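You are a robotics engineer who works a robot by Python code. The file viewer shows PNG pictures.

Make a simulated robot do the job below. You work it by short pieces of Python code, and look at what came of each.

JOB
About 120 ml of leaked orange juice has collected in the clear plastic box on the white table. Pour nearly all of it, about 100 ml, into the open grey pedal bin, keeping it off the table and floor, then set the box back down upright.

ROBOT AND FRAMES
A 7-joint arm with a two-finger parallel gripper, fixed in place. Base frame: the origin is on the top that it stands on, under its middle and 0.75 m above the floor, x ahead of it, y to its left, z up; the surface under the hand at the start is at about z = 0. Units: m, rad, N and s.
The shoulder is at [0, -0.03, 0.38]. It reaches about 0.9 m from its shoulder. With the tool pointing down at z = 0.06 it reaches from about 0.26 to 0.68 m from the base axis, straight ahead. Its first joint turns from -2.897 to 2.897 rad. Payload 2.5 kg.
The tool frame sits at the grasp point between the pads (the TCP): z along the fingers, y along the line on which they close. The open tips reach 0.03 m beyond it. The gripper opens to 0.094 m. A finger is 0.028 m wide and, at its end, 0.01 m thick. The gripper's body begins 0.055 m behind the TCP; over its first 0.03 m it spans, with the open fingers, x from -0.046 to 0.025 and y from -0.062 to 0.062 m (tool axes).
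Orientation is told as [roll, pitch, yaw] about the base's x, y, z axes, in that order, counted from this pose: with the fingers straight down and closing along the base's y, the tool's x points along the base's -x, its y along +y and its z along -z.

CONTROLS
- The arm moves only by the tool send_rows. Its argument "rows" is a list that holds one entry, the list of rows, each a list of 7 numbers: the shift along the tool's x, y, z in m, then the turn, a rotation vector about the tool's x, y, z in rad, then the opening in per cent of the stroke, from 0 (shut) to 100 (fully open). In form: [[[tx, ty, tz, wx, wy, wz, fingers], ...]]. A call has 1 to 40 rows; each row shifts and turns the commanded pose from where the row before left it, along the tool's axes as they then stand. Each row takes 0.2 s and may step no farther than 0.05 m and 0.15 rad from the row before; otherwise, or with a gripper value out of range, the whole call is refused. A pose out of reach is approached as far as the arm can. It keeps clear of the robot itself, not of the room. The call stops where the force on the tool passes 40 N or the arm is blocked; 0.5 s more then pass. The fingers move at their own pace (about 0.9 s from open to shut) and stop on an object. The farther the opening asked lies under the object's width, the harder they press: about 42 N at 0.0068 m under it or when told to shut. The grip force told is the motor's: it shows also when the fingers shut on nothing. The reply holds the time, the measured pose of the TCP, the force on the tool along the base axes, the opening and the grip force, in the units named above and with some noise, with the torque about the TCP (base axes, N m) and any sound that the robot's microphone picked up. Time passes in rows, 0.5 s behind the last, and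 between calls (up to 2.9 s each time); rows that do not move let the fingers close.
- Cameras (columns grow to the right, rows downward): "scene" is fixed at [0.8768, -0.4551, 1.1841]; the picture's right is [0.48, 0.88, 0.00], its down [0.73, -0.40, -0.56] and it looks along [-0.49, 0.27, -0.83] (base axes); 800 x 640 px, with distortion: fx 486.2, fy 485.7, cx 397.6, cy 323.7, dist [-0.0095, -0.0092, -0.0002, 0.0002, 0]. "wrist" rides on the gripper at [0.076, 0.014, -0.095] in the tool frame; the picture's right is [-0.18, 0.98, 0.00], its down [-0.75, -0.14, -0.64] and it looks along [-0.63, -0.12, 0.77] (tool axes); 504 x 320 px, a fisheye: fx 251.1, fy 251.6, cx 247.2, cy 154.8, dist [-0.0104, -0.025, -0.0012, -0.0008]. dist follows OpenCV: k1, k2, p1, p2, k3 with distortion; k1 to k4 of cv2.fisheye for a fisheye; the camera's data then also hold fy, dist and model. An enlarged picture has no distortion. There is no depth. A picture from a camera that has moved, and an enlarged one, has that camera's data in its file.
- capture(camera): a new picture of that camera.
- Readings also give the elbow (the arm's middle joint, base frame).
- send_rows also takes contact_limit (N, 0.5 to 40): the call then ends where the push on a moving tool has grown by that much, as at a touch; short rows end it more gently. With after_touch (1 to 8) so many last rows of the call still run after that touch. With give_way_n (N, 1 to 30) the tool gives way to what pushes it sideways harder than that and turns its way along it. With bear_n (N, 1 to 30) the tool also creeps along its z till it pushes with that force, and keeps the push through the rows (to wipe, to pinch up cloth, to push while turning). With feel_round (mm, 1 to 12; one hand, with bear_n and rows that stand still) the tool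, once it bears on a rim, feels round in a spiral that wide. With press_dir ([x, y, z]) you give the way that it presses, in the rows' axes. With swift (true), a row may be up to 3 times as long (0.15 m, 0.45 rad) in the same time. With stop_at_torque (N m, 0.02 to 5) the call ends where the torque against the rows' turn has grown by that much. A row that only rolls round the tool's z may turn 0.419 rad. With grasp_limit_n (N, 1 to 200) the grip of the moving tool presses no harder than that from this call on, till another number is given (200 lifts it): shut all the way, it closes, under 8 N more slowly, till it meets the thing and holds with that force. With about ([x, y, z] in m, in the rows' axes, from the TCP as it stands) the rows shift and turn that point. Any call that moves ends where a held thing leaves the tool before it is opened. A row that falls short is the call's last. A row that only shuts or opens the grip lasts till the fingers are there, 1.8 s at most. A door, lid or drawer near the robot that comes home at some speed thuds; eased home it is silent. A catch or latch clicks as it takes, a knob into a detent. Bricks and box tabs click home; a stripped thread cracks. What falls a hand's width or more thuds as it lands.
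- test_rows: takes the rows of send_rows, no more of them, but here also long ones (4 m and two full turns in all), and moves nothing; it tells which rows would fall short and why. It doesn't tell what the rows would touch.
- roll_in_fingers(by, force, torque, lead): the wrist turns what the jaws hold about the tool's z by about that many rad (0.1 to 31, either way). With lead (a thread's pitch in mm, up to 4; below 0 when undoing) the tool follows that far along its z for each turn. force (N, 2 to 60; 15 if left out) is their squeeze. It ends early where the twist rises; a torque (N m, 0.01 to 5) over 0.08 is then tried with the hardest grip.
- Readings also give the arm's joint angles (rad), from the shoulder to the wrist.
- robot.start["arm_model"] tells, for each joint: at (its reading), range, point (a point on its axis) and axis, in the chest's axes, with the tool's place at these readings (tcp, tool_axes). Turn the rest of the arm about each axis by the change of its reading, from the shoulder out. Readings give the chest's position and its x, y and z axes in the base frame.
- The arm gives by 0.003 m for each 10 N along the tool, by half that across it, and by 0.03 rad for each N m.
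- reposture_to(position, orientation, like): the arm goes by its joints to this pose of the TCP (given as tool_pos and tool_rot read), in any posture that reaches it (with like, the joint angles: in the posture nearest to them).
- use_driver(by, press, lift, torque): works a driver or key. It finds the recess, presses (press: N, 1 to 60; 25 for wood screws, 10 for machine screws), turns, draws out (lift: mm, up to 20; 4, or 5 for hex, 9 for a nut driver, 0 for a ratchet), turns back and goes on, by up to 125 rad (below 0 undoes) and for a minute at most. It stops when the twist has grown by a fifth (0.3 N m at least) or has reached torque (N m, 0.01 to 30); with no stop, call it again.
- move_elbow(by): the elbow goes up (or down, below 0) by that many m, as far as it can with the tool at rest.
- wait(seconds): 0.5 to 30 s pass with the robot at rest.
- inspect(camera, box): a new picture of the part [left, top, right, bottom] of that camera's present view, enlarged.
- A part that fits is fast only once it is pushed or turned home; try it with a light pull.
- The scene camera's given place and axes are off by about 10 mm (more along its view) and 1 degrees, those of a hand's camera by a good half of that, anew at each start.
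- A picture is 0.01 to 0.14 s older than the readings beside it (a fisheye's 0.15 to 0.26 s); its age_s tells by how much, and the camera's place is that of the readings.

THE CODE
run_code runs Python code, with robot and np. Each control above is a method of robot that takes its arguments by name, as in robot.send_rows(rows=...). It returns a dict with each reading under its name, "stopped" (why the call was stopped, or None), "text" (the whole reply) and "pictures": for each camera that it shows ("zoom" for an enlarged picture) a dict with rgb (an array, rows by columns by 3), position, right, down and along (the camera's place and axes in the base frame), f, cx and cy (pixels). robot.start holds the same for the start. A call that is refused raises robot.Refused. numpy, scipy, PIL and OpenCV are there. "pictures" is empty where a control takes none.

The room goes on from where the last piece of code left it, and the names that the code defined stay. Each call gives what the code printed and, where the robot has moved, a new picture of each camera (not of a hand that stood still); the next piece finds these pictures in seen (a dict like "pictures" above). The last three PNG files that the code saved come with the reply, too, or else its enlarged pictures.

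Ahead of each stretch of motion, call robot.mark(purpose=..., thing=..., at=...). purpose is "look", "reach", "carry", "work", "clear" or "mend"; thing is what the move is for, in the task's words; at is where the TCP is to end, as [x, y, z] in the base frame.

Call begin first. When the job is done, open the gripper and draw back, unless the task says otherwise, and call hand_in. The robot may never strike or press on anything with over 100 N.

Request:
begin()

```text
The code runs in /workdir/runs/start0.
time: 0.0
tool_pos: [0.3825, -0.0926, 0.6121]
tool_rot: [0.0, 0.0, 0.001]
contact_force: [0.2, 0.0, -0.5]
wrist_torque: [0.0, -0.02, 0.0]
width: 0.0939
gripper_force: 0.1
joint angles: [0.152, 0.093, -0.012, 1.356, 0.002, 1.693, -0.166]
elbow: [0.0678, -0.0418, 0.7424]
chest position: [-0.0007, 0.0007, 0.3801]
chest axes: [[1.0, 0.0004, 0.0], [-0.0004, 1.0, 0.0], [0.0, 0.0, 1.0]]
at 0 s; pictures: scene, wrist
```

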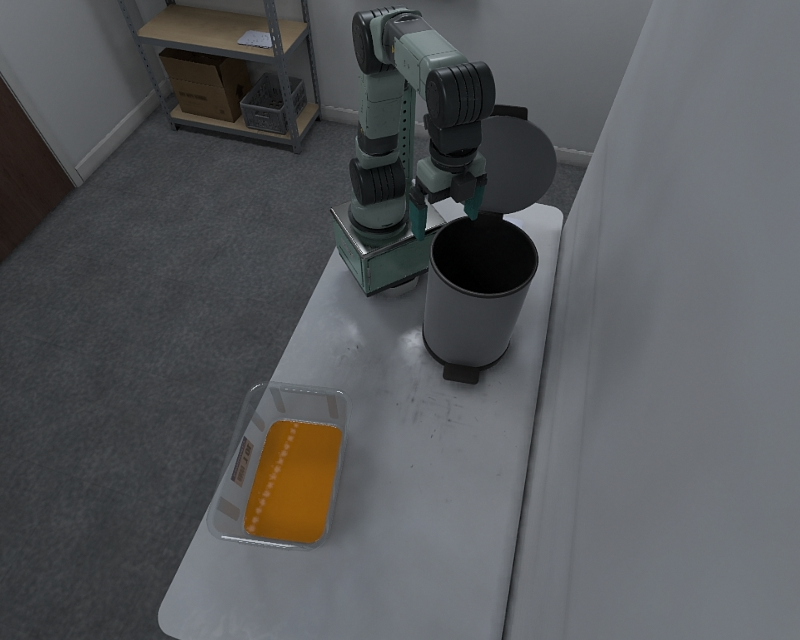

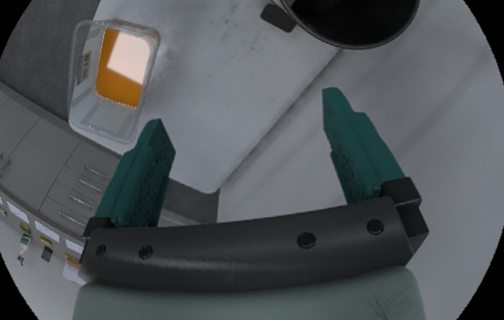

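```python
import json
s=robot.start
for k,v in s.items():
    if k not in('pictures',):
        print(k, v)
for c,p in s['pictures'].items():
    print(c,{k:(v if k!='rgb' else v.shape) for k,v in p.items()})
from PIL import Image
z1=robot.inspect(camera='scene',box=[180,360,380,570])
z2=robot.inspect(camera='scene',box=[380,80,600,400])
z3=robot.inspect(camera='wrist',box=[40,0,200,160])
for z in (z1,z2,z3):
    print({k:(v if k!='rgb' else v.shape) for k,v in z['pictures']['zoom'].items()})
```

```text
stopped None
text time: 0.0
tool_pos: [0.3825, -0.0926, 0.6121]
tool_rot: [0.0, 0.0, 0.001]
contact_force: [0.2, 0.0, -0.5]
wrist_torque: [0.0, -0.02, 0.0]
width: 0.0939
gripper_force: 0.1
joint angles: [0.152, 0.093, -0.012, 1.356, 0.002, 1.693, -0.166]
elbow: [0.0678, -0.0418, 0.7424]
chest position: [-0.0007, 0.0007, 0.3801]
chest axes: [[1.0, 0.0004, 0.0], [-0.0004, 1.0, 0.0], [0.0, 0.0, 1.0]]
time 0.0
tool_pos [0.3825, -0.0926, 0.6121]
tool_rot [0.0, 0.0, 0.001]
contact_force [0.2, 0.0, -0.5]
wrist_torque [0.0, -0.02, 0.0]
width 0.0939
gripper_force 0.1
joint angles [0.152, 0.093, -0.012, 1.356, 0.002, 1.693, -0.166]
elbow [0.0678, -0.0418, 0.7424]
chest position [-0.0007, 0.0007, 0.3801]
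chest axes [[1.0, 0.0004, 0.0], [-0.0004, 1.0, 0.0], [0.0, 0.0, 1.0]]
arm_model {'at': [0.15272, 0.0925, -0.01204, 1.35612, 0.00105, 1.69279, -0.16493], 'range': [[-2.86234, 2.86234], [-1.46608, 2.05949], [-2.56563, 2.56563], [0.03491, 2.56563], [-2.86234, 2.86234], [-2.00713, 2.00713], [-3.00197, 3.00197]], 'point': [[0.0, -0.03, -0.11], [0.0, -0.03, 0.0], [0.01, -0.0315, 0.1093], [0.07, -0.0412, 0.3607], [0.1671, -0.0573, 0.4104], [0.3831, -0.0932, 0.4372], [0.3831, -0.0932, 0.3672]], 'axis': [[0.0, 0.0, -1.0], [0.1521, 0.9884, 0.0], [0.0913, -0.014, 0.9957], [0.164, 0.9865, -0.0011], [0.9791, -0.1626, 0.1219], [0.1638, 0.9865, 0.0], [0.0002, -0.0001, -1.0]], 'slides': [False, False, False, False, False, False, False], 'tcp': [0.3831, -0.0932, 0.2322], 'tool_axes': [[-1.0, -0.0004, -0.0002], [-0.0004, 1.0, -0.0001], [0.0002, -0.0001, -1.0]]}
scene {'position': array([ 0.8768, -0.4551,  1.1841]), 'right': array([0.4812, 0.8766, 0.    ]), 'down': array([ 0.7252, -0.3981, -0.5618]), 'along': array([-0.4925,  0.2703, -0.8273]), 'f': 486.2, 'cx': 397.6, 'cy': 323.7, 'fy': 485.7, 'dist': array([-0.0095, -0.0092, -0.0002,  0.0002,  0.    ]), 'model': 'radial', 'age_s': 0.114, 'rgb': (640, 800, 3)}
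wrist {'position': array([ 0.3083, -0.0794,  0.7072]), 'right': array([0.1821, 0.9832, 0.001 ]), 'down': array([ 0.7536, -0.1402,  0.6422]), 'along': array([ 0.6316, -0.1163, -0.7665]), 'f': 251.1, 'cx': 247.2, 'cy': 154.8, 'fy': 251.6, 'dist': array([-0.0104, -0.025 , -0.0012, -0.0008]), 'model': 'fisheye', 'age_s': 0.158, 'rgb': (320, 504, 3)}
{'position': array([ 0.8768, -0.4551,  1.1841]), 'right': array([0.4812, 0.8766, 0.    ]), 'down': array([ 0.7252, -0.3981, -0.5618]), 'along': array([-0.4925,  0.2703, -0.8273]), 'f': 1468.0, 'cx': 757.3, 'cy': -109.9, 'age_s': 0.114, 'rgb': (640, 800, 3)}
{'position': array([ 0.8768, -0.4551,  1.1841]), 'right': array([0.4812, 0.8766, 0.    ]), 'down': array([ 0.7252, -0.3981, -0.5618]), 'along': array([-0.4925,  0.2703, -0.8273]), 'f': 967.0, 'cx': 215.2, 'cy': 487.7, 'age_s': 0.114, 'rgb': (640, 800, 3)}
{'position': array([ 0.3083, -0.0794,  0.7072]), 'right': array([0.1821, 0.9832, 0.001 ]), 'down': array([ 0.7536, -0.1402,  0.6422]), 'along': array([ 0.6316, -0.1163, -0.7665]), 'f': 380.9, 'cx': 576.4, 'cy': 461.4, 'age_s': 0.158, 'rgb': (504, 504, 3)}
at 0 s; pictures: 002_zoom.png, 003_zoom.png, 004_zoom.png
```

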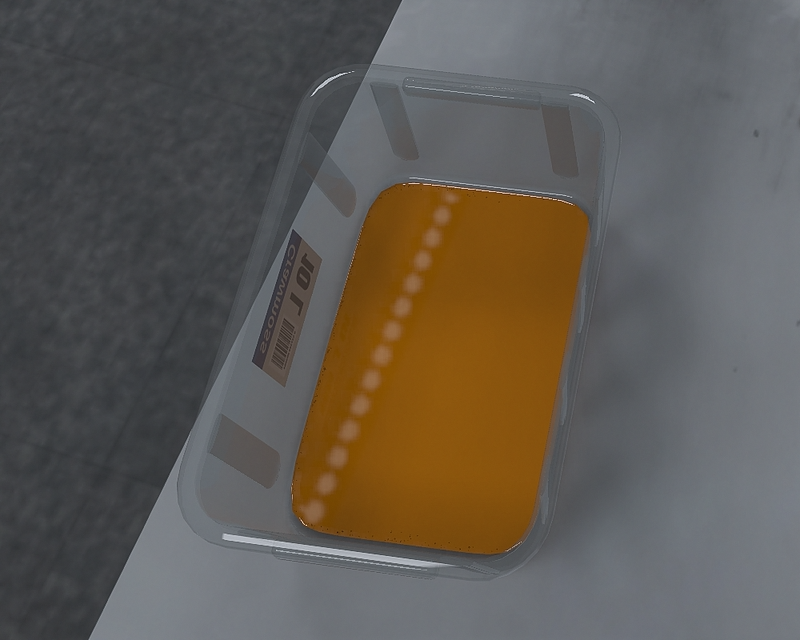

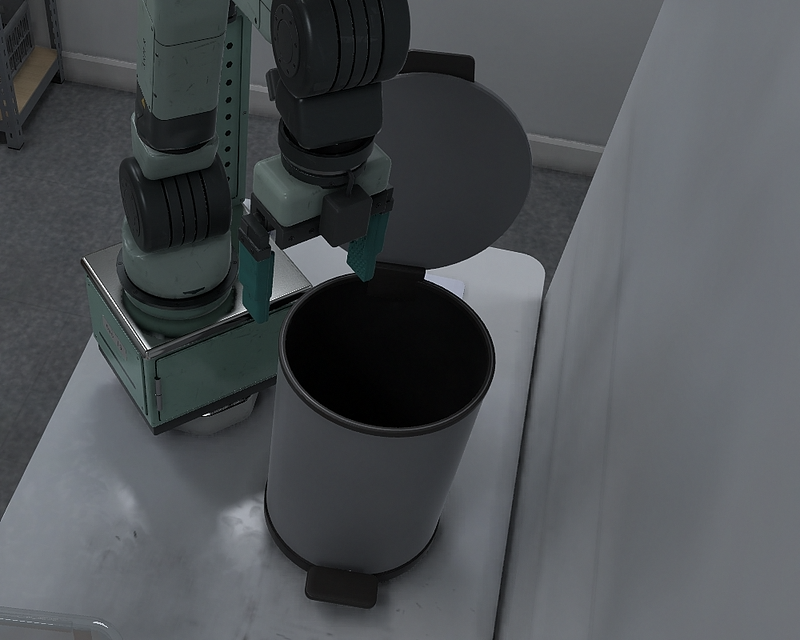

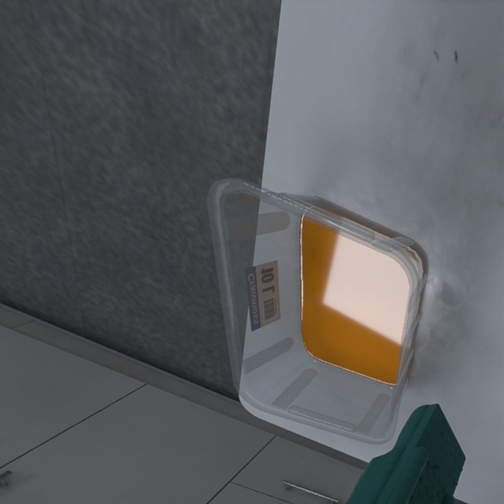

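```python
import cv2
from scipy.spatial.transform import Rotation as Rot
from scipy.optimize import least_squares
def ray(p,u,v):
    K=np.array([[p['f'],0,p['cx']],[0,p.get('fy',p['f']),p['cy']],[0,0,1.]])
    pt=np.array([[[u,v]]],float)
    m=p.get('model')
    if m=='fisheye': n=cv2.fisheye.undistortPoints(pt,K,np.array(p['dist'],float))[0,0]
    elif m=='radial': n=cv2.undistortPoints(pt,K,np.array(p['dist'],float))[0,0]
    else: n=[(u-p['cx'])/p['f'],(v-p['cy'])/p['f']]
    d=n[0]*np.array(p['right'])+n[1]*np.array(p['down'])+np.array(p['along'])
    return np.array(p['position']),d/np.linalg.norm(d)
def onz(p,u,v,z):
    o,d=ray(p,u,v); return o+d*(z-o[2])/d[2]
def proj(p,P):
    P=np.atleast_2d(P)-np.array(p['position'])
    C=np.stack([P@np.array(p['right']),P@np.array(p['down']),P@np.array(p['along'])],1)
    K=np.array([[p['f'],0,p['cx']],[0,p.get('fy',p['f']),p['cy']],[0,0,1.]])
    m=p.get('model')
    if m=='fisheye': return cv2.fisheye.projectPoints(C[:,None,:].copy(),np.zeros(3),np.zeros(3),K,np.array(p['dist'],float))[0][:,0]
    if m=='radial': return cv2.projectPoints(C,np.zeros(3),np.zeros(3),K,np.array(p['dist'],float))[0][:,0]
    return C[:,:2]/C[:,2:]*p['f']+[p['cx'],p['cy']]
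def tri(*obs):
    A=np.zeros((3,3));b=np.zeros(3);rs=[]
    for p,u,v in obs:
        o,d=ray(p,u,v);M=np.eye(3)-np.outer(d,d);A+=M;b+=M@o;rs.append((o,M))
    X=np.linalg.solve(A,b)
    return X,[float(np.linalg.norm(M@(X-o))) for o,M in rs]
np.set_printoptions(precision=4,suppress=True,linewidth=160)
S0=s['pictures']['scene'];W0=s['pictures']['wrist']
Z1=z1['pictures']['zoom'];Z2=z2['pictures']['zoom'];Z3=z3['pictures']['zoom']
for uv in [(390,183),(590,205),(525,555),(290,527)]: print('juice',onz(Z1,*uv,0.005))
for h in (0.14,0.16,0.18):
    print(h,[onz(Z1,*uv,h)[:2] for uv in [(322,62),(625,88),(530,587),(168,537)]])
for uv in [(160,620),(337,250),(565,210),(503,630)]: print('table',onz(S0,*uv,0))
print(tri((Z1,299,232),(Z3,248,265)))
print(tri((Z1,252,361),(Z3,251,331)))
print(tri((Z1,283,386),(Z3,280,321)))
print(tri((Z1,322,256),(Z3,277,260)))
a=robot.inspect(camera='scene',box=[240,370,360,450])
b=robot.inspect(camera='scene',box=[195,480,335,570])
c=robot.inspect(camera='wrist',box=[60,10,170,150])
Za,Zb,Zc=[x['pictures']['zoom'] for x in (a,b,c)]
```

```text
juice [ 0.2891 -0.4908  0.005 ]
juice [ 0.3894 -0.3494  0.005 ]
juice [ 0.615  -0.5082  0.005 ]
juice [ 0.5124 -0.6549  0.005 ]
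0.14 [array([ 0.2335, -0.4975]), array([ 0.3703, -0.296 ]), array([ 0.6642, -0.507 ]), array([ 0.5212, -0.7048])]
0.16 [array([ 0.2458, -0.4967]), array([ 0.38 , -0.299]), array([ 0.6683, -0.506 ]), array([ 0.528, -0.7  ])]
0.18 [array([ 0.2581, -0.4959]), array([ 0.3897, -0.3021]), array([ 0.6724, -0.505 ]), array([ 0.5348, -0.6952])]
table [ 0.5911 -0.8666  0.    ]
table [-0.1805 -0.1018  0.    ]
table [0.0315 0.6785 0.    ]
table [ 0.9496 -0.2463  0.    ]
(array([ 0.3524, -0.5602,  0.1182]), [0.002966390871380937, 0.002966390871381014])
(array([ 0.4338, -0.6192,  0.1254]), [0.0047790262224015325, 0.004779026222401582])
(array([ 0.4396, -0.6128,  0.0683]), [0.005904374638822969, 0.005904374638822819])
(array([ 0.3569, -0.5544,  0.068 ]), [0.0050050318557485415, 0.005005031855748656])
at 0 s; pictures: 005_zoom.png, 006_zoom.png, 007_zoom.png
```

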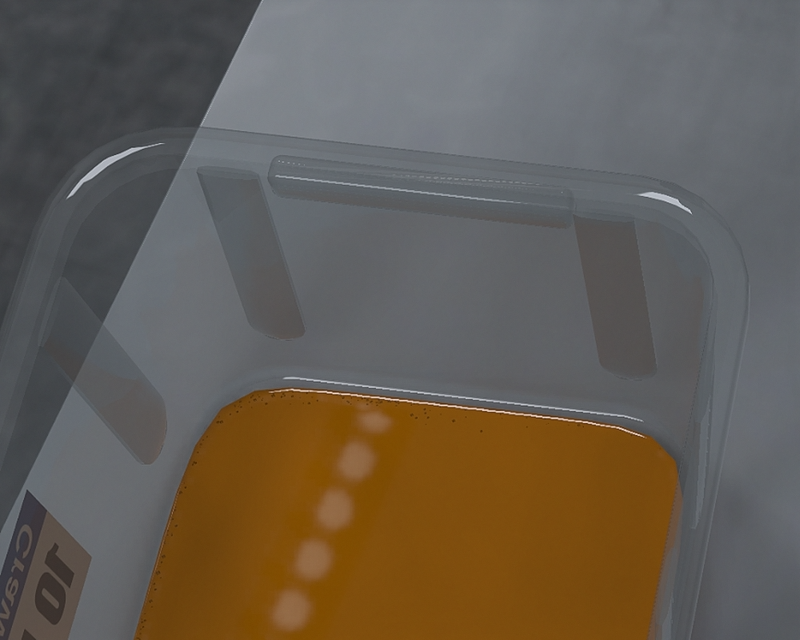

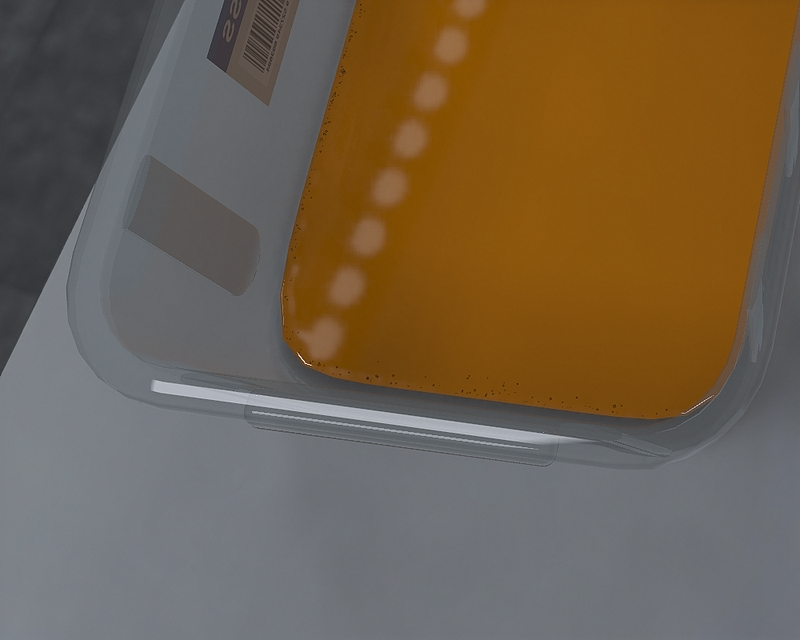

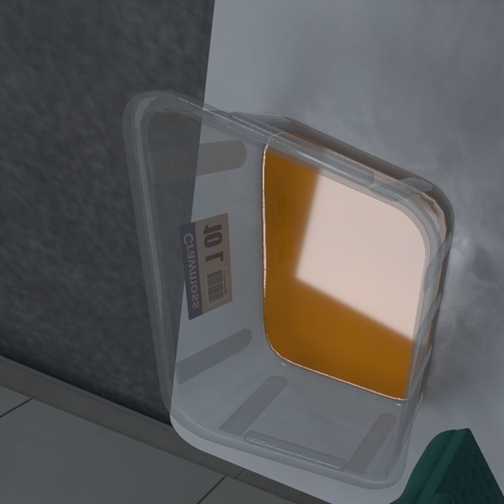

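```python
def enh(rgb,lo=40,hi=150,sc=2):
    a=np.clip((rgb.astype(float)-lo)/(hi-lo),0,1)*255
    return cv2.resize(a.astype(np.uint8),None,fx=sc,fy=sc,interpolation=cv2.INTER_CUBIC)
Image.fromarray(enh(Z1['rgb'],50,130,2)).save('e1.png')
Image.fromarray(enh(Zc['rgb'],50,160,2)).save('e2.png')
d=robot.inspect(camera='wrist',box=[240,0,440,100]); Zd=d['pictures']['zoom']
Image.fromarray(enh(Zd['rgb'],0,150,2)).save('e3.png')
print(Zd['rgb'].shape)
```

```text
(504, 504, 3)
at 0 s; pictures: e1.png, e2.png, e3.png
```

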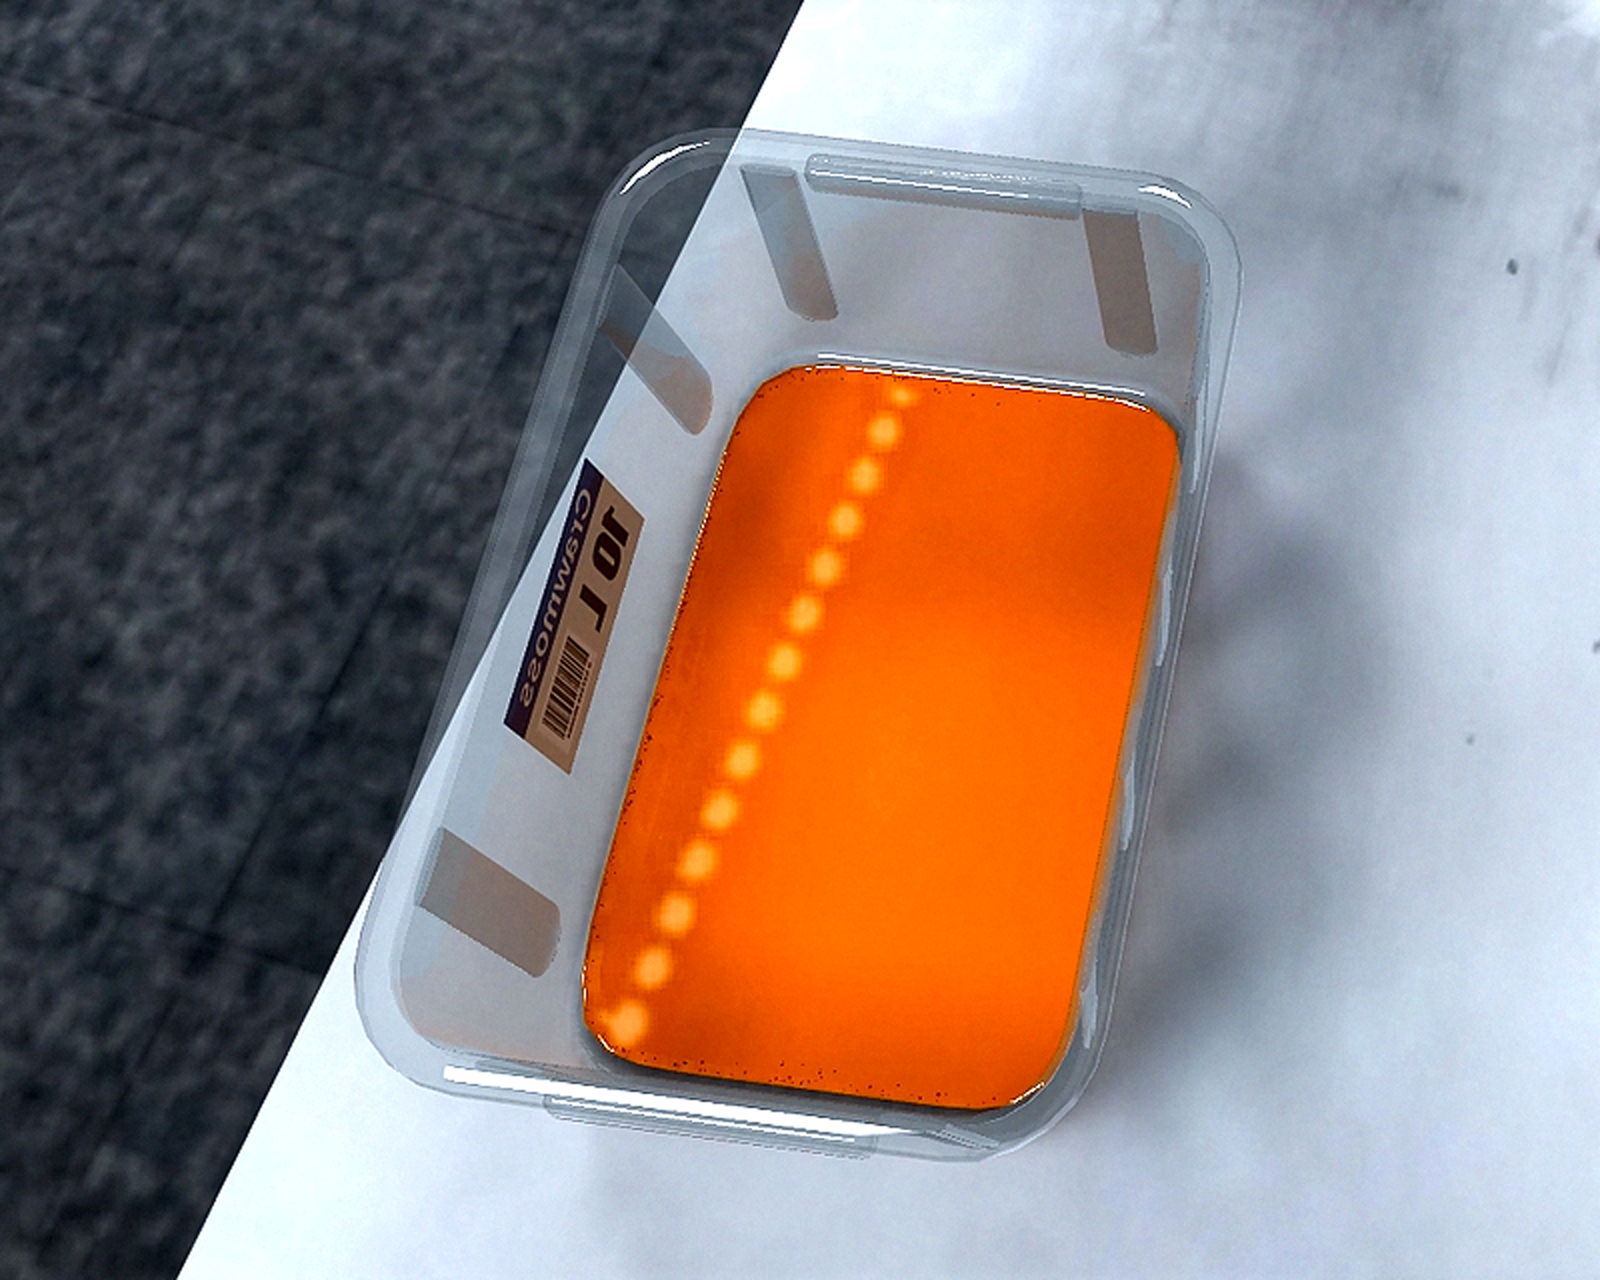

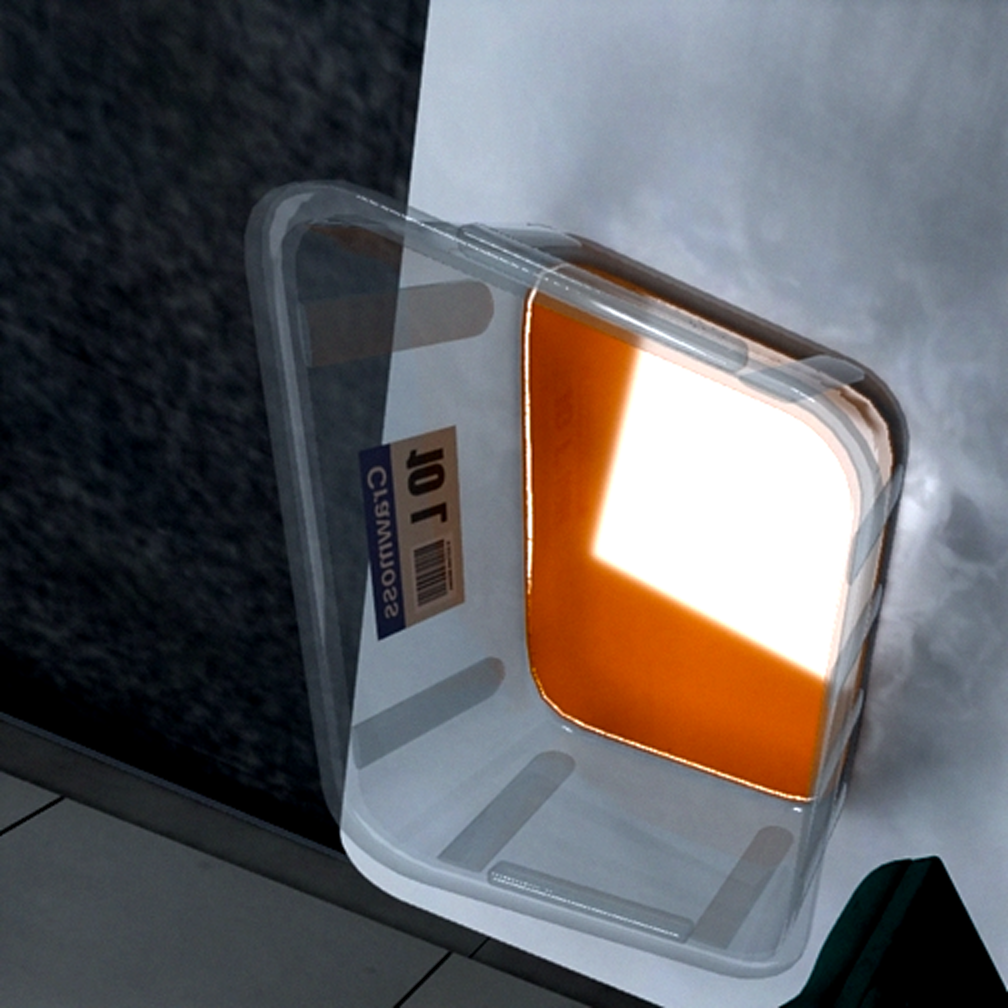

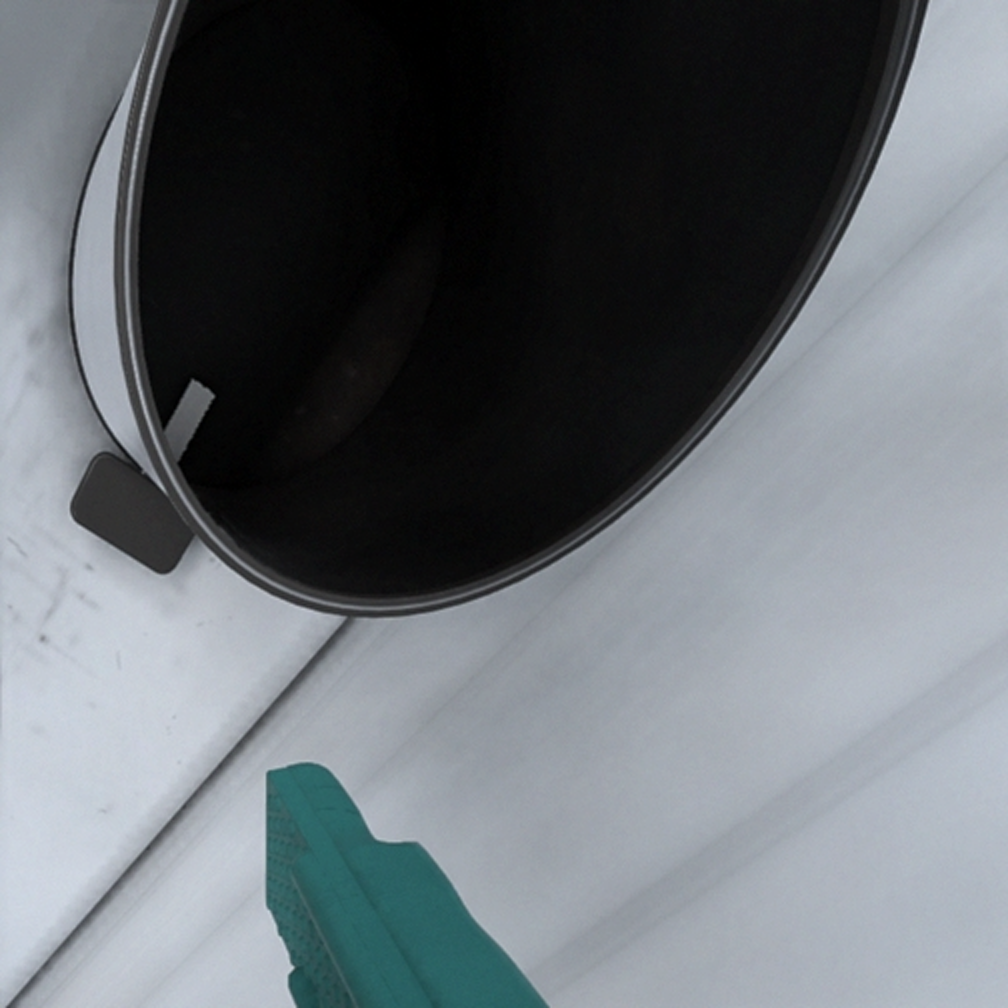

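```python
def sdrr(P,cx,cy,yaw,a,b,r):
    c,s_=np.cos(yaw),np.sin(yaw)
    x=(P[:,0]-cx)*c+(P[:,1]-cy)*s_; y=-(P[:,0]-cx)*s_+(P[:,1]-cy)*c
    q=np.stack([abs(x)-a+r,abs(y)-b+r],1)
    return np.linalg.norm(np.maximum(q,0),axis=1)+np.minimum(q.max(1),0)-r
rimS=np.array([(740,128),(950,151),(1150,172),(1215,203),(1241,270),(1215,445),(1180,630),(1140,850),(1100,1060),(1050,1130),(970,1161),(440,1092),(385,1055),(355,980),(383,860),(450,665),(520,440),(590,220),(640,152)])/2
rimW=np.array([(320,181),(265,195),(245,250),(270,440),(300,640),(325,800),(360,873),(440,912),(600,943),(750,976),(800,960),(410,207),(850,425)])/2
def juice_pts(p,mask=None):
    r=p['rgb'].astype(int); m=((r[...,0]-r[...,2])>70).astype(np.uint8)
    cs,_=cv2.findContours(m,cv2.RETR_EXTERNAL,cv2.CHAIN_APPROX_NONE); c=max(cs,key=len)[:,0]
    return c[::15]
jS=juice_pts(Z1)
P=np.array([onz(Z1,*uv,0.005) for uv in jS])
r=least_squares(lambda x:sdrr(P,*x),[.45,-.5,-.62,.14,.09,.03],loss='soft_l1',f_scale=.001);print('juice',r.x,np.degrees(r.x[2]),np.abs(r.fun).max())
for h in (.15,.16,.17,.18,.19):
    for nm,p,pts in(('S',Z1,rimS),('W',Zc,rimW)):
        P=np.array([onz(p,*uv,h) for uv in pts])
        r=least_squares(lambda x:sdrr(P,*x),[.45,-.5,-.62,.17,.12,.04],loss='soft_l1',f_scale=.001);print(h,nm,r.x,np.degrees(r.x[2]),np.abs(r.fun).max())
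jW=np.array([(527,320),(526,450),(527,600),(540,695),(580,722),(690,762),(790,798),(560,265)])/2
P=np.array([onz(Zc,*uv,0.005) for uv in jW])
r=least_squares(lambda x:sdrr(P,*x,.141,.09,.03),[.45,-.5,-.62]);print('juiceW',r.x,r.fun)
# bin
e=robot.inspect(camera='scene',box=[415,195,555,310]); Ze=e['pictures']['zoom']
Image.fromarray(enh(Ze['rgb'],0,120,1)).save('e1.png')
f_=robot.inspect(camera='scene',box=[405,290,545,400]); Zf=f_['pictures']['zoom']
Image.fromarray(enh(Zf['rgb'],0,140,1)).save('e2.png')
g=robot.inspect(camera='scene',box=[420,90,580,230]); Zg=g['pictures']['zoom']
Image.fromarray(enh(Zg['rgb'],0,140,1)).save('e3.png')
```

```text
juice [ 0.4482 -0.505  -0.6207  0.1397  0.0937  0.0331] -35.56522079032958 0.00415889331531176
0.15 S [ 0.4513 -0.5017 -0.6159  0.1777  0.1274  0.0446] -35.28727476039204 0.0016672795982717245
0.15 W [ 0.4644 -0.5041 -0.6009  0.18    0.1256  0.0496] -34.431842022653086 0.012140313375840615
0.16 S [ 0.4554 -0.5013 -0.6159  0.176   0.1262  0.0442] -35.28724083184949 0.001650153672219594
0.16 W [ 0.4616 -0.4965 -0.6009  0.1768  0.1233  0.0487] -34.43068659290641 0.01187089002086538
0.17 S [ 0.4595 -0.5008 -0.6159  0.1742  0.125   0.0438] -35.28720611354143 0.0016330260737380808
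0.17 W [ 0.4588 -0.4889 -0.6009  0.1736  0.121   0.0478] -34.42949465986354 0.0116012131583806
0.18 S [ 0.4636 -0.5004 -0.6159  0.1725  0.1237  0.0433] -35.28717093332685 0.001615902582720874
0.18 W [ 0.4561 -0.4813 -0.6009  0.1704  0.1188  0.0469] -34.42829092147958 0.011330722323599975
0.19 S [ 0.4677 -0.4999 -0.6159  0.1708  0.1225  0.0429] -35.28713432856586 0.0015987779252998255
0.19 W [ 0.4533 -0.4737 -0.6009  0.1671  0.1165  0.046 ] -34.42708671712715 0.011059922589400258
juiceW [ 0.4577 -0.5055 -0.6301] [ 0.0024  0.002   0.0003 -0.0007 -0.0015 -0.0022  0.0002 -0.0057]
at 0 s; pictures: e1.png, e2.png, e3.png
```

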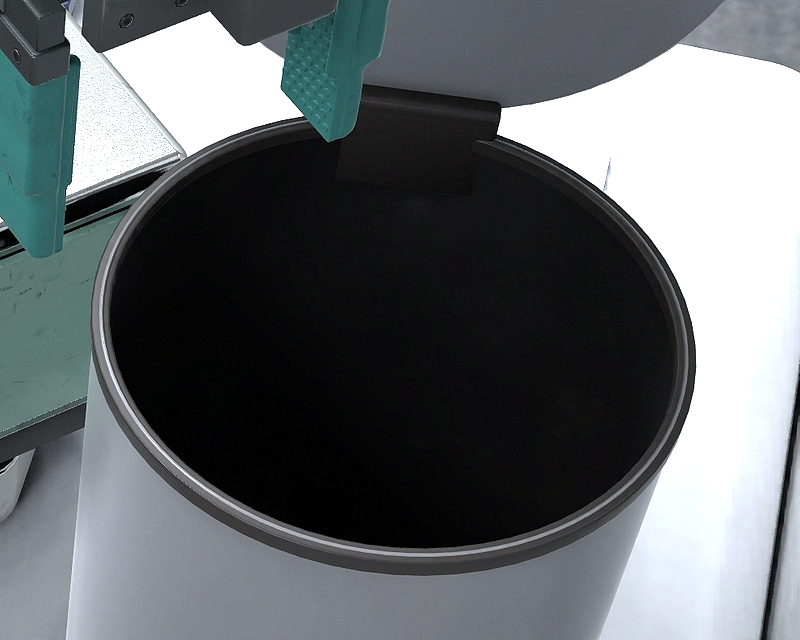

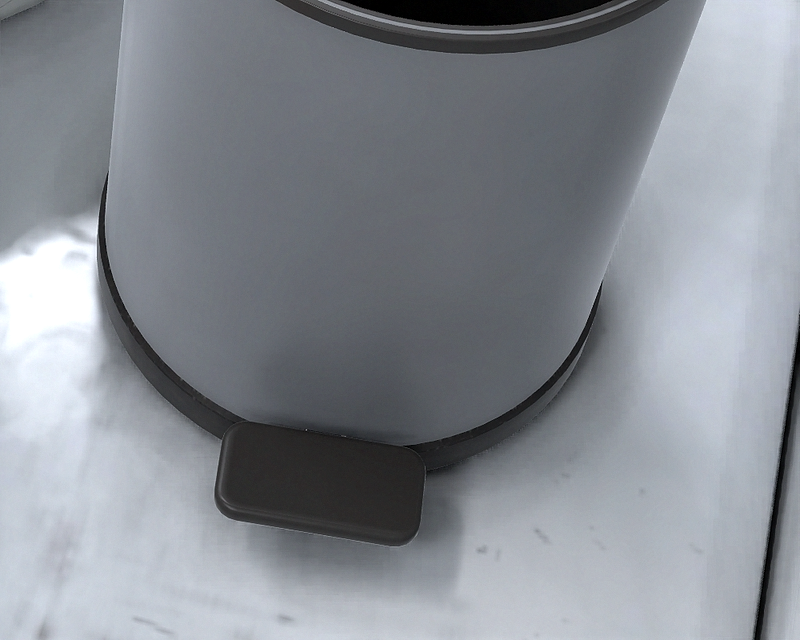

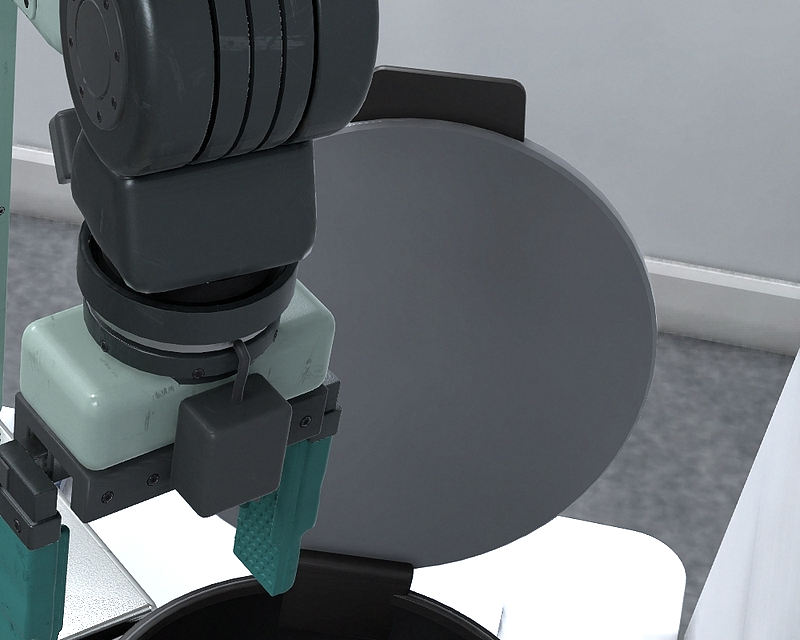

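```python
binS=[(100,315),(122,403),(180,470),(260,521),(400,554),(520,538),(620,483),(670,425),(688,350),(660,265),(600,199),(520,150),(270,127),(190,168),(130,230)]
binW=np.array([(168,0),(140,130),(130,260),(145,410),(200,525),(280,587),(370,606),(470,590),(600,520),(720,410),(830,235),(910,30)])/2
def fitc(P):
    r=least_squares(lambda x:np.linalg.norm(P[:,:2]-x[:2],axis=1)-x[2],[*P[:,:2].mean(0),.1]);return r.x,np.abs(r.fun).max()
for h in (.28,.3,.32,.34,.36,.38,.40):
    print(h,fitc(np.array([onz(Ze,*uv,h) for uv in binS])),fitc(np.array([onz(Zd,*uv,h) for uv in binW])))
print('base',fitc(np.array([onz(Zf,*uv,0) for uv in [(100,290),(120,350),(160,400),(215,439),(440,469),(500,440),(555,395),(590,335)]])))
print('pedal',tri((Zf,320,478),(Zd,134/2,513/2)))
# finger tips check
print(proj(Zg,[[.3825+.014,-.0926+.047,.5821],[.3825-.014,-.0926+.047,.5821],[.3825+.014,-.0926+.057,.5821]]))
print(proj(Ze,[[.3825+.014,-.0926-.047,.5821],[.3825+.014,-.0926-.057,.5821]]))
for uv in [(564,215),(545,350),(530,450),(503,630)]: print('tableedge',onz(S0,*uv,0))
for uv in [(340,50),(218,190)]: print('tableedgeW',onz(W0,*uv,0))
```

```text
0.28 (array([0.2544, 0.1311, 0.1308]), np.float64(0.0023594425544865294)) (array([0.3051, 0.1072, 0.1419]), np.float64(0.0018106505647651205))
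0.3 (array([0.2682, 0.1181, 0.1279]), np.float64(0.002307248271918444)) (array([0.3053, 0.0985, 0.1353]), np.float64(0.0017258822805367169))
0.32 (array([0.282 , 0.1051, 0.125 ]), np.float64(0.0022550539888464144)) (array([0.3054, 0.0897, 0.1286]), np.float64(0.0016411139953331766))
0.34 (array([0.2957, 0.0922, 0.1221]), np.float64(0.002202859707065033)) (array([0.3056, 0.081 , 0.122 ]), np.float64(0.0015563457102028277))
0.36 (array([0.3095, 0.0792, 0.1192]), np.float64(0.002150665424724821)) (array([0.3057, 0.0723, 0.1153]), np.float64(0.0014715774253364067))
0.38 (array([0.3233, 0.0662, 0.1163]), np.float64(0.002098471142164965)) (array([0.3059, 0.0635, 0.1087]), np.float64(0.0013868091403068106))
0.4 (array([0.337 , 0.0533, 0.1134]), np.float64(0.002046276859171997)) (array([0.306 , 0.0548, 0.102 ]), np.float64(0.0013020408554595686))
base (array([0.2983, 0.0862, 0.1271]), np.float64(0.0012399593398078335))
pedal (array([ 0.4191, -0.0152,  0.0511]), [0.00190596578729085, 0.001905965787290863])
[[267.1858 613.7262]
 [227.2632 568.8728]
 [288.9092 604.8172]]
[[ 63.8625 269.3856]
 [ 35.4325 281.045 ]]
tableedge [0.0494 0.6591 0.    ]
tableedge [0.4528 0.2554 0.    ]
tableedge [0.6671 0.0383 0.    ]
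tableedge [ 0.9496 -0.2463  0.    ]
tableedgeW [0.5428 0.1582 0.    ]
tableedgeW [ 1.0585 -0.3429  0.    ]
at 0 s; pictures: none, as the robot has not moved
```

```python
lidpts=[(350,124),(410,118),(470,124),(530,143),(590,182),(635,240),(656,320),(648,400),(610,475),(560,520),(500,551),(430,567),(225,521)]
bc=np.array([0.299,0.089]);bh=0.345
def lidframe(x):
    az,ang,off,R=x
    d=np.array([np.cos(az),np.sin(az),0]);t=np.array([-d[1],d[0],0])
    hinge=np.r_[bc,bh+0.005]+0.128*d
    up=-d*np.cos(ang)+np.array([0,0,1])*np.sin(ang)
    return hinge+up*off,t,up,np.cross(t,up),R
def res(x):
    c,t,up,n,R=lidframe(x);out=[]
    for uv in lidpts:
        o,d=ray(Zg,*uv);P=o+d*((c-o)@n)/(d@n);out.append(np.linalg.norm(P-c)-R)
    return out
r=least_squares(res,[np.radians(140),np.radians(90),.125,.125]);print(np.degrees(r.x[:2]),r.x[2:],np.abs(r.fun).max())
c,t,up,n,R=lidframe(r.x);print(c,up)
for uv in [(380,66),(523,82),(412,567),(300,550)]:
    o,d=ray(Zg,*uv);print(o+d*((c-o)@n)/(d@n))
lidx=r.x
AM=s['arm_model'];CH=np.array([0,0,0.38])
q0=np.array(AM['at']);PT=np.array(AM['point'])+CH;AX=np.array(AM['axis']);AX/=np.linalg.norm(AX,axis=1)[:,None];RG=np.array(AM['range'])
def fk(q):
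    R=np.eye(3);t=np.zeros(3);pts=[];axs=[]
    for i in range(7):
        pts.append(R@PT[i]+t);axs.append(R@AX[i])
        Ri=Rot.from_rotvec(AX[i]*(q[i]-q0[i])).as_matrix()
        t=t+R@(PT[i]-Ri@PT[i]);R=R@Ri
    return R@(np.array(AM['tcp'])+CH)+t,R@np.array(AM['tool_axes']).T,np.array(pts),np.array(axs)
def ik(p,R,q,n=60):
    q=np.array(q,float)
    for _ in range(n):
        P,Q,pts,axs=fk(q)
        e=np.r_[p-P,Rot.from_matrix(R@Q.T).as_rotvec()]
        if np.linalg.norm(e)<1e-5:break
        J=np.vstack([np.cross(axs,P-pts).T,axs.T])
        dq=J.T@np.linalg.solve(J@J.T+1e-4*np.eye(6),e)
        q=np.clip(q+dq*min(1,.2/np.abs(dq).max()),RG[:,0],RG[:,1])
    return q,np.linalg.norm(e)
R_DOWN=np.diag([-1.,1,-1])
def toolR(rpy): return Rot.from_euler('xyz',rpy).as_matrix()@R_DOWN
h=robot.inspect(camera='scene',box=[300,0,560,310]);Zh=h['pictures']['zoom']
im=enh(Zh['rgb'],0,160,2)
for P in list(PT)+[fk(q0)[0],W0['position']]:
    uv=proj(Zh,P)[0]*2;dist=(P-Zh['position'])@Zh['along']
    cv2.circle(im,tuple(int(v) for v in uv),4,(255,0,0),-1);cv2.circle(im,tuple(int(v) for v in uv),int(2*Zh['f']*.06/dist),(255,255,0),1)
Image.fromarray(im).save('e1.png')
Image.fromarray(enh(S0['rgb'],30,150,2)).save('e2.png')
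```

```text
[139.7171  94.1815] [0.1246 0.1274] 0.0013401110773089975
[0.1944 0.1776 0.4742] [-0.0556  0.0471  0.9973]
[0.1665 0.1614 0.6222]
[0.2072 0.2095 0.6223]
[0.2226 0.1973 0.3541]
[0.1834 0.1512 0.355 ]
at 0 s; pictures: e1.png, e2.png
```

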